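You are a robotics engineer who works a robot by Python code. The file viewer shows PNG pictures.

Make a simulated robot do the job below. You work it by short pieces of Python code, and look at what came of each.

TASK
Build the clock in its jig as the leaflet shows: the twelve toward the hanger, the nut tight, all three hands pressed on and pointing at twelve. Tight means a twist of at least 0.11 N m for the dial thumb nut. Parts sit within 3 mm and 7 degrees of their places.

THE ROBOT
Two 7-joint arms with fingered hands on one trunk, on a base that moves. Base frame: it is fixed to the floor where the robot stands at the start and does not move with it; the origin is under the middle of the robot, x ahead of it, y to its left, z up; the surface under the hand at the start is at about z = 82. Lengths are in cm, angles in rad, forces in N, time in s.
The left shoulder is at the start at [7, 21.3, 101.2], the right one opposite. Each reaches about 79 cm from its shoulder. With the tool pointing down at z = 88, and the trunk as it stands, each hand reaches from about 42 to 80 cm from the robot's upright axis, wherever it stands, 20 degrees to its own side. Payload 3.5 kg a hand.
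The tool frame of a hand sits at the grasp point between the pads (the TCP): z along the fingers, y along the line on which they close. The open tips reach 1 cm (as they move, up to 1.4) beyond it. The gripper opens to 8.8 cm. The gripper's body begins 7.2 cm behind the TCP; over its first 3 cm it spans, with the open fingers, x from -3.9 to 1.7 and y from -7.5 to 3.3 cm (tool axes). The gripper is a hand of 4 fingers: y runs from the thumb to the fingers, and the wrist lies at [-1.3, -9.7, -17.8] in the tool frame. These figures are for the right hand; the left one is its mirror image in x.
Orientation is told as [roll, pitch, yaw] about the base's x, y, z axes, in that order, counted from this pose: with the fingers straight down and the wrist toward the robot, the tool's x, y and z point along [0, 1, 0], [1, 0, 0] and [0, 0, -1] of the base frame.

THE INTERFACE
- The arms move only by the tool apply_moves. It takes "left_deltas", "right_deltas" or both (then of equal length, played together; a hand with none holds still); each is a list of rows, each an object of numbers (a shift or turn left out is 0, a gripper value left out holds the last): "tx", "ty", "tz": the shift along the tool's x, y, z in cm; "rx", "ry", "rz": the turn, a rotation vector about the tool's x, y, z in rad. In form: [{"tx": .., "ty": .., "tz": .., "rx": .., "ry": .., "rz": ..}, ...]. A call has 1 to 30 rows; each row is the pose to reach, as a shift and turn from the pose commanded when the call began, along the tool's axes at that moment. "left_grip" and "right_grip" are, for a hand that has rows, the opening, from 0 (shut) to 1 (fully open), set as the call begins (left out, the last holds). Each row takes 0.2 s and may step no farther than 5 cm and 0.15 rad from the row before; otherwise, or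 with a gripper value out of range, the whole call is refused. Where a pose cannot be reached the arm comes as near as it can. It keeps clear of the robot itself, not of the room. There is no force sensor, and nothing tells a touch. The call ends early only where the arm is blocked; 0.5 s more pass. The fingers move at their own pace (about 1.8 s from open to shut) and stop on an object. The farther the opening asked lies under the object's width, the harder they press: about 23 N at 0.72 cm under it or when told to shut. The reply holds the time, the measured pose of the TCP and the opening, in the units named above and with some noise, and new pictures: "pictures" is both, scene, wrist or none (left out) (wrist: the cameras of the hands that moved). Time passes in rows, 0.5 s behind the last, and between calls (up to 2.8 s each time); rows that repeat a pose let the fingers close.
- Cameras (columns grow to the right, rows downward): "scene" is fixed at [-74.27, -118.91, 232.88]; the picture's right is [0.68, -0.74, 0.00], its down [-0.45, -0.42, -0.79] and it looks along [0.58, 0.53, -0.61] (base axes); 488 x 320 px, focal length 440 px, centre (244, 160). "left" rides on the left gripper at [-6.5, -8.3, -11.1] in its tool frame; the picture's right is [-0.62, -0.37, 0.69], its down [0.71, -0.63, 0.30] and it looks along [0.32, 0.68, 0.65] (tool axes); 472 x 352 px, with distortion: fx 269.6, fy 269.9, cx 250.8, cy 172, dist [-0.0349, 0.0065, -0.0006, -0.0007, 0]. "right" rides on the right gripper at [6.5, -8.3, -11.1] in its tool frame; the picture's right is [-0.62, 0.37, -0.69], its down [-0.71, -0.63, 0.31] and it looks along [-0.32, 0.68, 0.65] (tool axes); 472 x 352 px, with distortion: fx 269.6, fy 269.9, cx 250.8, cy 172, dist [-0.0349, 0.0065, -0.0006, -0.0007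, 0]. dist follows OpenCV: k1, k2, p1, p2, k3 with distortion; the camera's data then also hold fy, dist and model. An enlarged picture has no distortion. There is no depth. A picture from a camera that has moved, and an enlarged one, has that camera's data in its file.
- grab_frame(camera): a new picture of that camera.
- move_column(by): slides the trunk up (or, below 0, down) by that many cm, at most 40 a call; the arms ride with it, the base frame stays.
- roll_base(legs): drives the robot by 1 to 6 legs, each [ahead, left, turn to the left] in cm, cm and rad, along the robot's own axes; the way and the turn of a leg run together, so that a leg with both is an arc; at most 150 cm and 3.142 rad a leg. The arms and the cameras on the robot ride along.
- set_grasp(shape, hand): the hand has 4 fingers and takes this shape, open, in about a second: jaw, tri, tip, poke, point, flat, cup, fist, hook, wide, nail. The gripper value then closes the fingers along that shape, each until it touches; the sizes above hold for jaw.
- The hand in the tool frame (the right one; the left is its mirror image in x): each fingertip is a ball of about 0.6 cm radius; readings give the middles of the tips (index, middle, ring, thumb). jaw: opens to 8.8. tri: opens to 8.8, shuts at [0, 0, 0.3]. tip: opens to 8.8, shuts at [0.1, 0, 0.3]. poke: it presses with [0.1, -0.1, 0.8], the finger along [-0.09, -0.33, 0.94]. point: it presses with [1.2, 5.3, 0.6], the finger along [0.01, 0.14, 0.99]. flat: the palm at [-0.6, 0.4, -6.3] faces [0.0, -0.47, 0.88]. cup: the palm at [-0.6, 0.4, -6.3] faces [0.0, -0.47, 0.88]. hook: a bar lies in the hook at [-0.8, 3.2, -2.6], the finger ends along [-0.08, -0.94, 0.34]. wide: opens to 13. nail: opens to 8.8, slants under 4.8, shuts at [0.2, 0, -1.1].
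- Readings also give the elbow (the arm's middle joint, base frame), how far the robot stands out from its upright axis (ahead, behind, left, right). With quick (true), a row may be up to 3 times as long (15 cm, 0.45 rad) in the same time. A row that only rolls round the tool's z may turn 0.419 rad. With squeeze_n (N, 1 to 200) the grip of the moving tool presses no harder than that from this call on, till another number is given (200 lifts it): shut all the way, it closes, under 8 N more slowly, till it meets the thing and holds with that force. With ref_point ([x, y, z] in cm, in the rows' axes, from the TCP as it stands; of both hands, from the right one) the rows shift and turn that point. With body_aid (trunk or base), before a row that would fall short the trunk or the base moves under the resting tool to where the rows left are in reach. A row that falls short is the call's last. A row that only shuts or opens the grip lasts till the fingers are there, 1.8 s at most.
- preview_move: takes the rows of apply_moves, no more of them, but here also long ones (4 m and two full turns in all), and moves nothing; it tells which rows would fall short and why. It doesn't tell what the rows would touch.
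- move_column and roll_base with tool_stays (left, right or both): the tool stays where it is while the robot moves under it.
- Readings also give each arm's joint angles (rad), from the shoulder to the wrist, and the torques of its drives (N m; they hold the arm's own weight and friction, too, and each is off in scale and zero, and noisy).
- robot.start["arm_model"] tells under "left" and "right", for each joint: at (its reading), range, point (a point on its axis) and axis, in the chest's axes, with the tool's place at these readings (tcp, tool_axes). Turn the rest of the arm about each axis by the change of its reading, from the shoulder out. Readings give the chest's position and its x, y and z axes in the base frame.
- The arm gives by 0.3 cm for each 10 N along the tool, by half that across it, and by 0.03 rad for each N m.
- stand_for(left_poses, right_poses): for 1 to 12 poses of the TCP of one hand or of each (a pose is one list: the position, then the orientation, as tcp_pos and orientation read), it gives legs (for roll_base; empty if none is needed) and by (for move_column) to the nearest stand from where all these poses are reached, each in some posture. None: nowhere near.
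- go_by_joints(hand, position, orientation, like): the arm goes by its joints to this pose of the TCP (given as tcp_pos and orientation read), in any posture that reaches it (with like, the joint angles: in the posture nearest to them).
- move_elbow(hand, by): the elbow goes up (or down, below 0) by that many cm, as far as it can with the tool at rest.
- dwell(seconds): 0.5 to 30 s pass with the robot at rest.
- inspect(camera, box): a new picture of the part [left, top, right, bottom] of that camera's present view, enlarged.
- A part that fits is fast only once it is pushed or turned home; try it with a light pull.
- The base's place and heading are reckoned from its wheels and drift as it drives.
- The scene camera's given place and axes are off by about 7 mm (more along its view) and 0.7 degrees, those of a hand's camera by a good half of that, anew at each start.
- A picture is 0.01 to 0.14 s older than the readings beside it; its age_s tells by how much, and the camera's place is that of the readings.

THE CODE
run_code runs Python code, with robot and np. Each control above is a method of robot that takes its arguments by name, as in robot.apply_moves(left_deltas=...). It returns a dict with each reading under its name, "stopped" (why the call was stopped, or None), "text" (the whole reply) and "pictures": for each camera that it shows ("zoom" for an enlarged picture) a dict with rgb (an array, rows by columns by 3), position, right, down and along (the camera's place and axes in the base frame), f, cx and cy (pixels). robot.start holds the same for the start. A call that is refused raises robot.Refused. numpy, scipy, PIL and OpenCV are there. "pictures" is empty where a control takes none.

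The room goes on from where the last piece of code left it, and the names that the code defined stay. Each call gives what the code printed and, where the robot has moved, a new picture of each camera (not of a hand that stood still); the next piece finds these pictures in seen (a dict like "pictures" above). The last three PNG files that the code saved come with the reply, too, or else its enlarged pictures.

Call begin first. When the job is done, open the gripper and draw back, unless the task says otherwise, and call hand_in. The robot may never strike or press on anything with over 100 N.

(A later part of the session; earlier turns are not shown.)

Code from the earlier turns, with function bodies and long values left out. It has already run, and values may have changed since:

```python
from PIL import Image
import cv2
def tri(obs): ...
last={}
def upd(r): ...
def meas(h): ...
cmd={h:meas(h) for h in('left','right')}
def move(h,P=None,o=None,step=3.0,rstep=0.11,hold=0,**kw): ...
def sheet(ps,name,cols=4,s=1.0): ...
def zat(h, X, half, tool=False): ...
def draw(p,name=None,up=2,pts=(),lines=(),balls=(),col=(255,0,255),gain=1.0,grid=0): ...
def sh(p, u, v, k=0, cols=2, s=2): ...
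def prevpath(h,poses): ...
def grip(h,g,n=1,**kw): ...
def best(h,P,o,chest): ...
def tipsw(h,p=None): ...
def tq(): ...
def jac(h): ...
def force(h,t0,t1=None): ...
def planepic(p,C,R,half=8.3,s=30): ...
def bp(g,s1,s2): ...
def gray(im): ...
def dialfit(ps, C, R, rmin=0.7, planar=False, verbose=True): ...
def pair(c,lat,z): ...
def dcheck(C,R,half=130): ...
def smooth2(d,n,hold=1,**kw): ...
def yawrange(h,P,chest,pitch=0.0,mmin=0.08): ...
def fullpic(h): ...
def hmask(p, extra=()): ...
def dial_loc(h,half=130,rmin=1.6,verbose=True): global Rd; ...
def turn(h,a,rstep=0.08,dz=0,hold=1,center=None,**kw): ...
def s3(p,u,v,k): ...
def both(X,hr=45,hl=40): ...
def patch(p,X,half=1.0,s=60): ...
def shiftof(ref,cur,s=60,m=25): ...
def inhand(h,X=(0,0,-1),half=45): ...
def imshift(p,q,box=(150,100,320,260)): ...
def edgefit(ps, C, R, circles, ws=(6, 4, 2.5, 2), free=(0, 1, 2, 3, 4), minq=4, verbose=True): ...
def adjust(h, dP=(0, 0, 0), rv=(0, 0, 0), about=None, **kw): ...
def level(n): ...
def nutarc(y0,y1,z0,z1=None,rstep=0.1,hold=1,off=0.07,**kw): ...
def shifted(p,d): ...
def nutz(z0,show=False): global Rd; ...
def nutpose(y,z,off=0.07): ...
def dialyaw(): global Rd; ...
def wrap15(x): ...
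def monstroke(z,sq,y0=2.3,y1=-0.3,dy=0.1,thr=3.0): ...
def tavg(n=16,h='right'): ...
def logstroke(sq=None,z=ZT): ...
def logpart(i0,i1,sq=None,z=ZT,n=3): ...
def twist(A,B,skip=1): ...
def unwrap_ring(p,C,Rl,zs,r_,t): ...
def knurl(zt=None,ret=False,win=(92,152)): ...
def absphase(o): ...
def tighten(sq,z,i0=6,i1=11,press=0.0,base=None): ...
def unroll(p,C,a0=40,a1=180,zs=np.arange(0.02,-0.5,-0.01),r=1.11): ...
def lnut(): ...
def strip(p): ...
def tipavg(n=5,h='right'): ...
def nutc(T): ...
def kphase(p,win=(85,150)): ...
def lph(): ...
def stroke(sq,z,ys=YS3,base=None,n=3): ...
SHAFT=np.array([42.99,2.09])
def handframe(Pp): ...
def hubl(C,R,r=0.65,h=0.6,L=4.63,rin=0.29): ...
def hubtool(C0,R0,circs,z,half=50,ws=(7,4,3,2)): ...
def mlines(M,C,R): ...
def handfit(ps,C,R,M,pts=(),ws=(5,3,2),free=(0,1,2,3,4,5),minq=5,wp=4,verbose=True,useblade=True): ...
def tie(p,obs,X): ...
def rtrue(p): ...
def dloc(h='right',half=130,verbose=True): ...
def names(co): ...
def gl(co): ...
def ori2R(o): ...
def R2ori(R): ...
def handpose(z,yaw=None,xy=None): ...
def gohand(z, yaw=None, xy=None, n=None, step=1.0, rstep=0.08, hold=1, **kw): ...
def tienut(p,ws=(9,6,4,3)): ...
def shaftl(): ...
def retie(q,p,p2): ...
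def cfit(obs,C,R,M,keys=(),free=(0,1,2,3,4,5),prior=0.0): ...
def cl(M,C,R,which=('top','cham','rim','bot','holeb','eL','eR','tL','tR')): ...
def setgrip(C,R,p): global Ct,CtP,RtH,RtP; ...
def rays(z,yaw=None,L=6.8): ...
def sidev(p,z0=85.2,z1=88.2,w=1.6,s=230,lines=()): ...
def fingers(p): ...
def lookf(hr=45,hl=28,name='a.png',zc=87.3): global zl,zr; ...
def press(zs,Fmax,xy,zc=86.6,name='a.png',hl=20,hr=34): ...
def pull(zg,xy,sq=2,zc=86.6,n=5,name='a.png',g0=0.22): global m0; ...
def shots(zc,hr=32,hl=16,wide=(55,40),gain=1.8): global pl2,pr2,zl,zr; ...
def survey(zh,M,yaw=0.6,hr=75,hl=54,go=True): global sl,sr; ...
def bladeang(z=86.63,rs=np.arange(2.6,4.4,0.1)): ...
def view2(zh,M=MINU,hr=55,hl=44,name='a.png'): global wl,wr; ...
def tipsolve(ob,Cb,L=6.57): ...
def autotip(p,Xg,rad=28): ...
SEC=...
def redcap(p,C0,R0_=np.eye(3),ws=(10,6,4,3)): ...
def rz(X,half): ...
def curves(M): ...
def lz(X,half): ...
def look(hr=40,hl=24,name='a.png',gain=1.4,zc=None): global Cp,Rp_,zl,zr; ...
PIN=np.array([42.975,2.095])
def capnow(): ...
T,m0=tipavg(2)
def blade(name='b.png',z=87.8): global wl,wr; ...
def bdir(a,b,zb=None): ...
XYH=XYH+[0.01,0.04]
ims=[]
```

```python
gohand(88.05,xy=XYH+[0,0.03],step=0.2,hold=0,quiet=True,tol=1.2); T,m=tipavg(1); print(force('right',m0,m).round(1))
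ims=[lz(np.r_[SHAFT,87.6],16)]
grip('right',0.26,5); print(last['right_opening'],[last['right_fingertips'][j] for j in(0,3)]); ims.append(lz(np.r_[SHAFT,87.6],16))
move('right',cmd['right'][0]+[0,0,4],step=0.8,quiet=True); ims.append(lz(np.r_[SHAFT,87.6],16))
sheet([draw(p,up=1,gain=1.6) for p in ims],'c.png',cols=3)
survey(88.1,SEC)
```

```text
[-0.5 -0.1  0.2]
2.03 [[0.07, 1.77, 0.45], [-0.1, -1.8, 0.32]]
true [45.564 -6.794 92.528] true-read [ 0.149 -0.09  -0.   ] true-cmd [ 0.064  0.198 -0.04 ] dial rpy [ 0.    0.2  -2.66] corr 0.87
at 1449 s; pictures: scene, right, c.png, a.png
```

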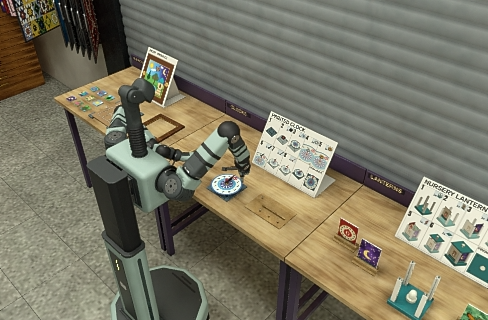

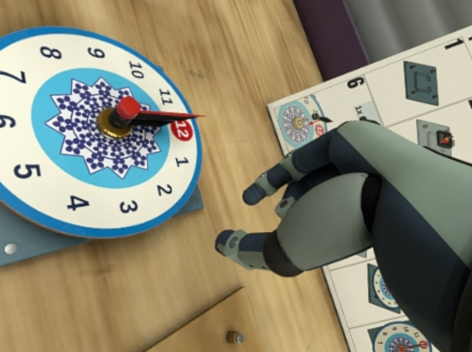

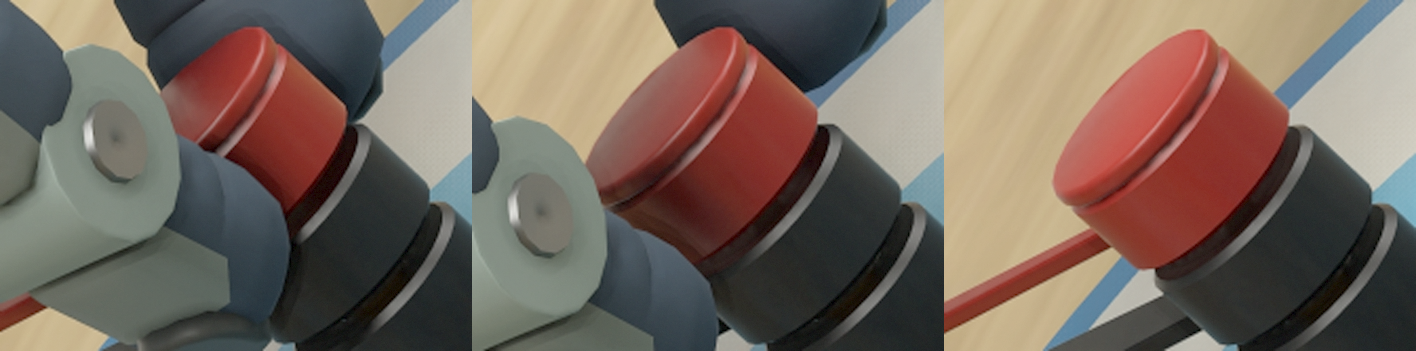

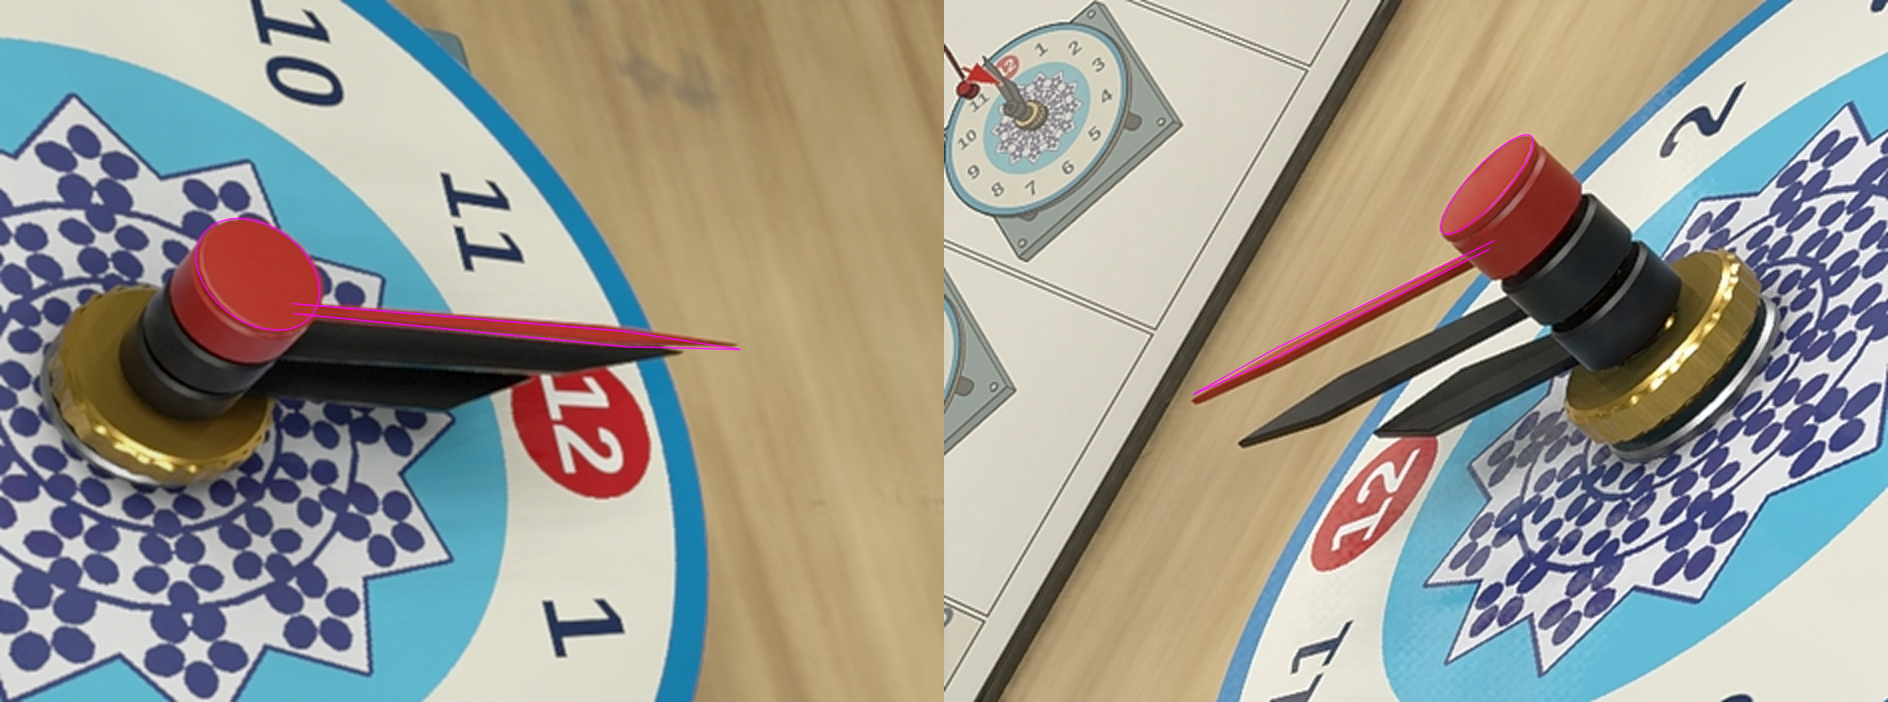

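```python
for nm,a,b,zb in (('second',(738,345),(1195,401),87.42),('minute',(682,352),(1240,444),86.63),('hour',(535,377),(1377,435),85.87)):
    X=tri([sh(sr,*a,0),sh(sl,*b,1)]); X=X[0] if isinstance(X,tuple) else X; v=X-np.r_[PIN,zb]
    print(nm,X.round(2),'dir',np.degrees(np.arctan2(v[1],v[0])).round(1),'elev',np.degrees(np.arctan2(v[2],np.hypot(*v[:2]))).round(1))
r=robot.inspect(camera='scene',box=[250,105,350,200]); p1=r['pictures']['zoom']
r=robot.inspect(camera='scene',box=[195,150,315,240]); p2=r['pictures']['zoom']
draw(p1,'a.png',up=3); draw(p2,'b.png',up=3)
print(last['right_tcp_pos'],last['right_orientation'],last['left_tcp_pos'],last['left_orientation'])
```

```text
second [49.91  1.84 87.37] dir -2.1 elev -0.4
minute [49.59  2.09 86.61] dir -0.0 elev -0.2
hour [47.62  2.02 85.82] dir -1.0 elev -0.6
[45.41, -6.69, 92.55] [-0.001, -0.001, 0.597] [37.5, 16.99, 90.44] [0.002, -0.449, -0.624]
at 1449 s; pictures: a.png, b.png
```

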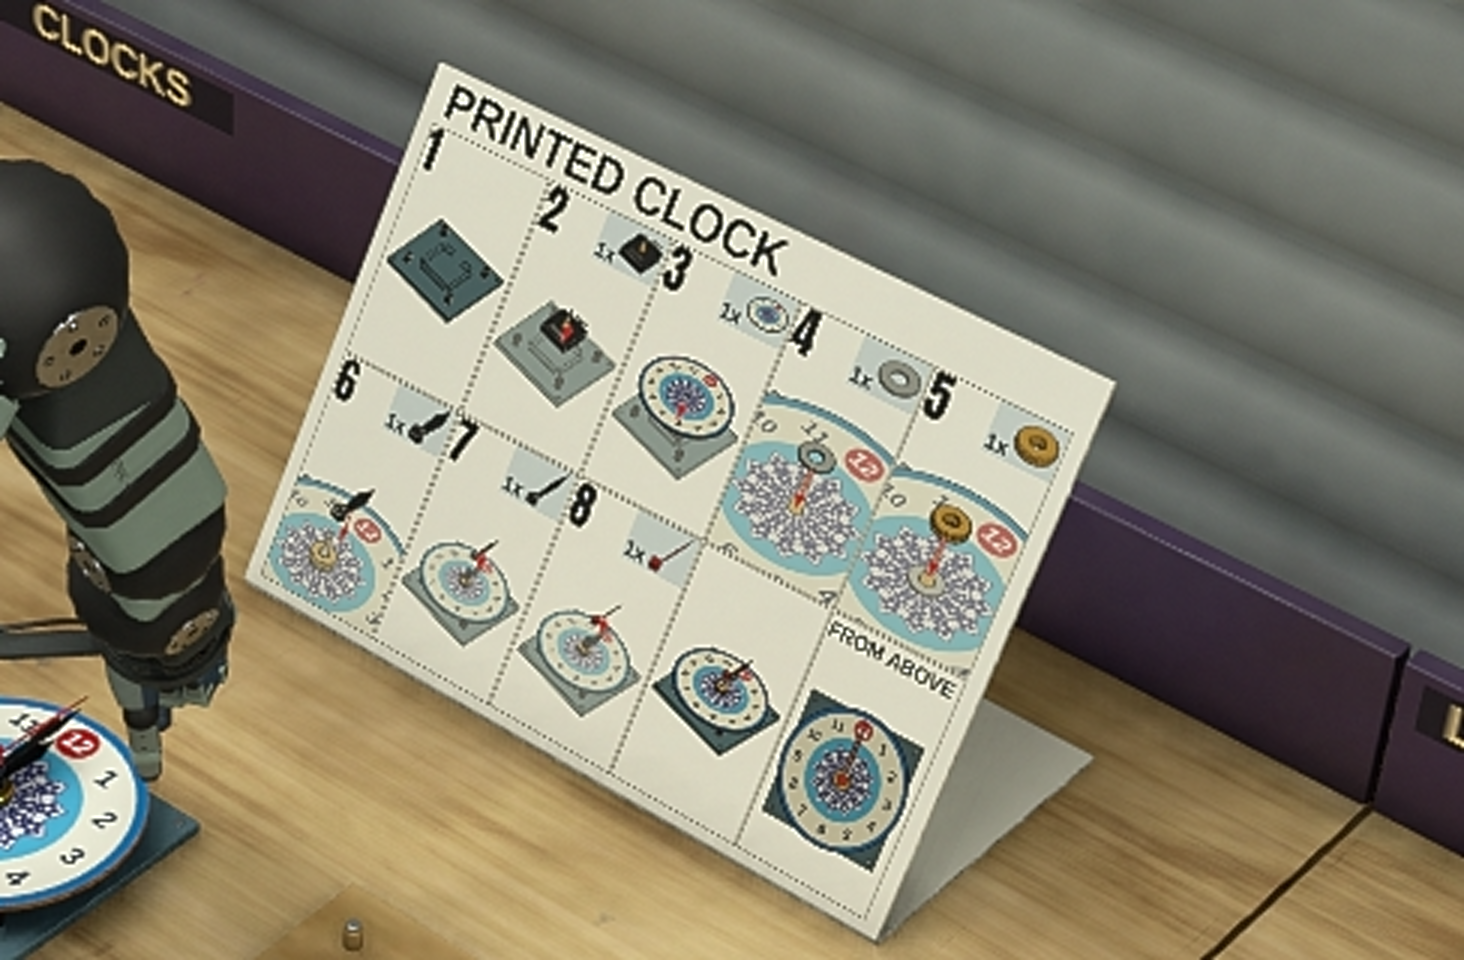

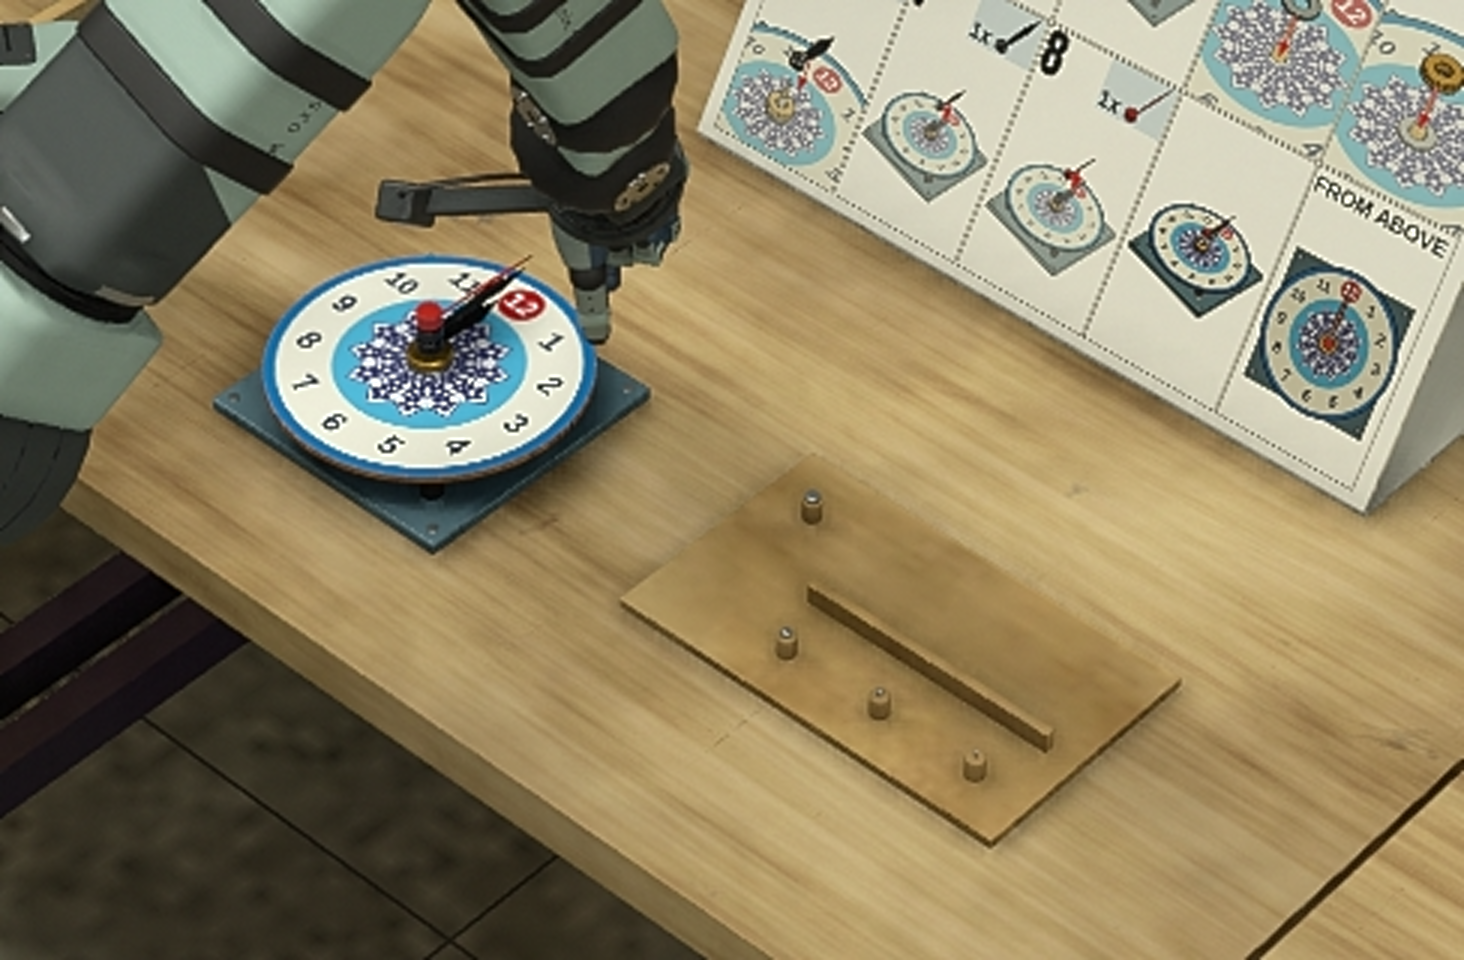

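```python
PLf=np.array([36,26,103.]); PRf=np.array([41,-16,104.])
okl=prevpath('left',[(cmd['left'][0]+[-0.5,2,7],[0,-0.45,-0.62]),(PLf,[0,-0.3,-0.4])]); okr=prevpath('right',[(cmd['right'][0]+[0,-1,6],[0,0,0.6]),(PRf,[0,0,0.5])])
if okl:
    move('left',cmd['left'][0]+[-0.5,2,7],step=2,quiet=True); move('left',PLf,[0,-0.3,-0.4],step=2.5)
if okr:
    move('right',cmd['right'][0]+[0,-1,6],step=2,quiet=True); move('right',PRf,[0,0,0.5],step=2.5)
```

```text
left hand would fall short: row 1, 2 (row 1: joint 4 at its end (1 is at the shoulder); short by 3.3 cm and 0.0 rad; the last pose is in reach with the trunk moved by -15.0 cm; with body_aid the robot looks for a place from which the rows are in reach)
every row is in reach
right at [40.85, -15.91, 103.93] [0.0, 0.003, 0.497] open 2.03 err [-0.15  0.09 -0.07] [-0.001  0.003 -0.003]
at 1452 s; pictures: scene, right
```

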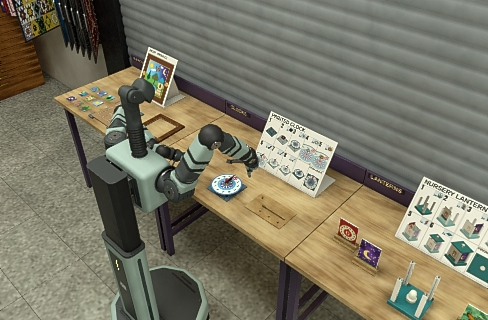

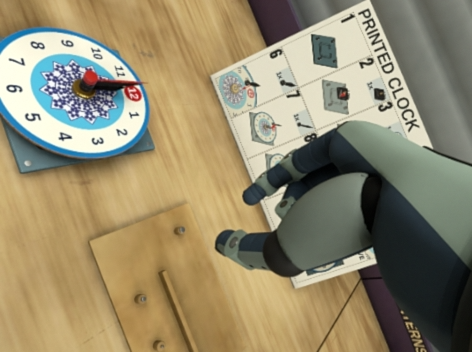

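```python
r=upd(robot.move_column(by=10)); print(r['stopped'],last['left_tcp_pos'],last['right_tcp_pos'])
cmd['left']=meas('left'); cmd['right']=meas('right')
if last['left_tcp_pos'][2]>97:
    tgt=(cmd['left'][0]+[3,8,0],[0,-0.4,-0.4])
    if prevpath('left',[tgt]): move('left',*tgt,step=2)
    upd(robot.set_grasp(shape='jaw',hand='left')); upd(robot.set_grasp(shape='jaw',hand='right'))
    grip('left',1.0,2,squeeze_n=200); grip('right',1.0,2,squeeze_n=200)
    print(last['left_tcp_pos'],last['left_opening'],last['right_tcp_pos'],last['right_opening'])
```

```text
None [37.49, 17.17, 100.16] [40.91, -15.89, 113.69]
every row is in reach
left at [40.5, 25.3, 100.45] [0.001, -0.403, -0.397] open 8.03 err [0.01 0.13 0.29] [-0.    -0.003  0.003]
[40.53, 25.16, 100.42] 8.48 [40.81, -15.97, 113.89] 8.21
at 1458 s; pictures: scene, right, left
```

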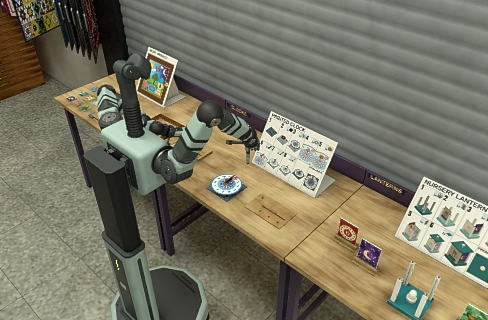

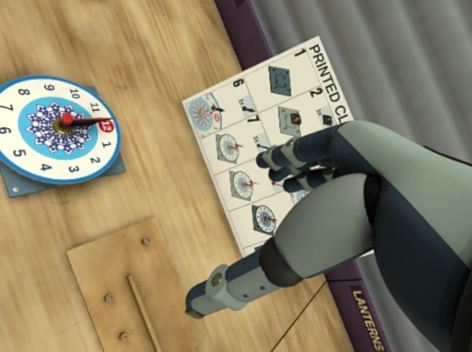

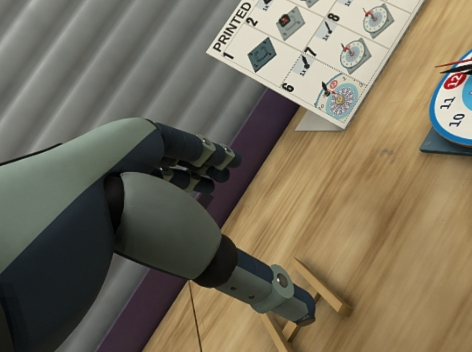

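```python
upd(robot.dwell(seconds=5))
p=zat('right',np.r_[SHAFT,85.5],75); draw(p,'a.png',up=2,gain=1.2)
s0=np.asarray(robot.start['pictures']['scene']['rgb']); s1=np.asarray(robot.grab_frame(camera='scene')['pictures']['scene']['rgb'])
Image.fromarray(cv2.resize(np.hstack([s0,s1]).astype(np.uint8),None,fx=2,fy=2,interpolation=cv2.INTER_CUBIC)).save('b.png')
```

```text
at 1466 s; pictures: scene, a.png, b.png
```

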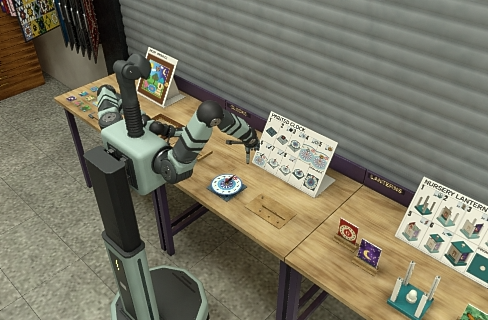

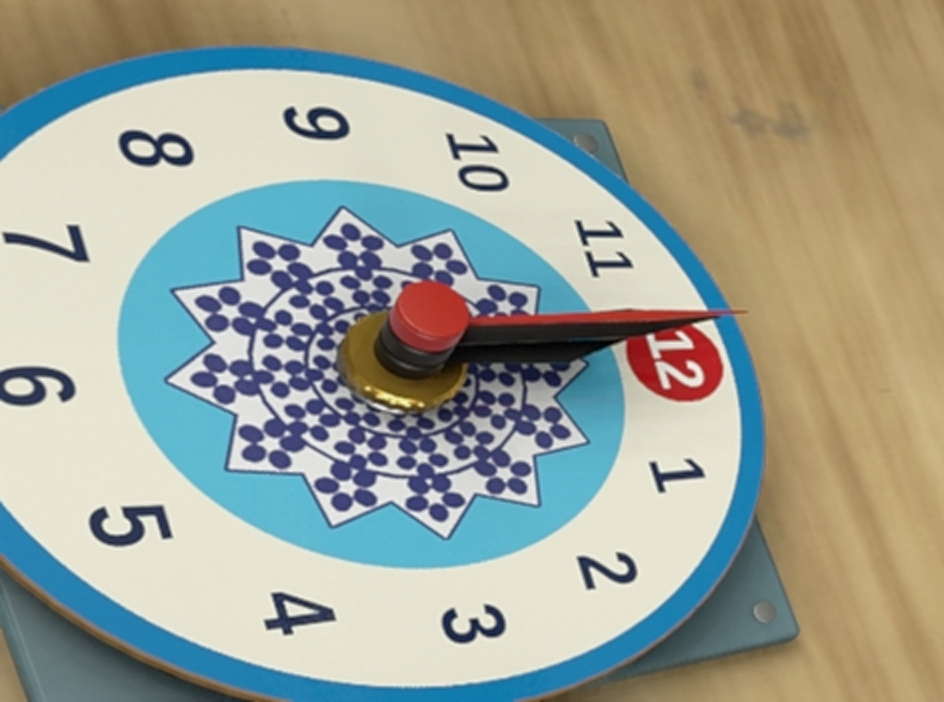

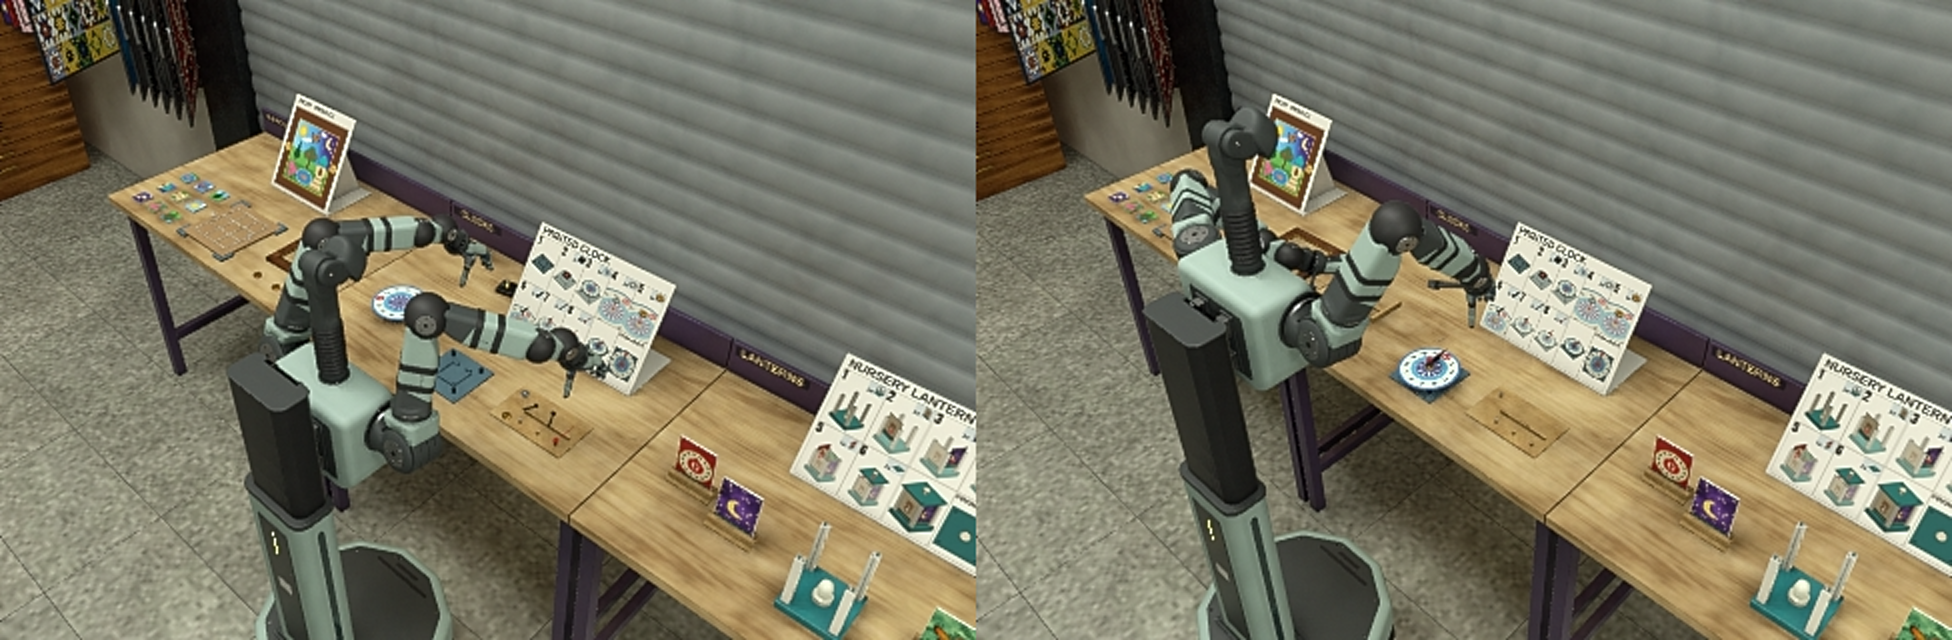

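Request:
hand_in()

```text
Handed in.
```

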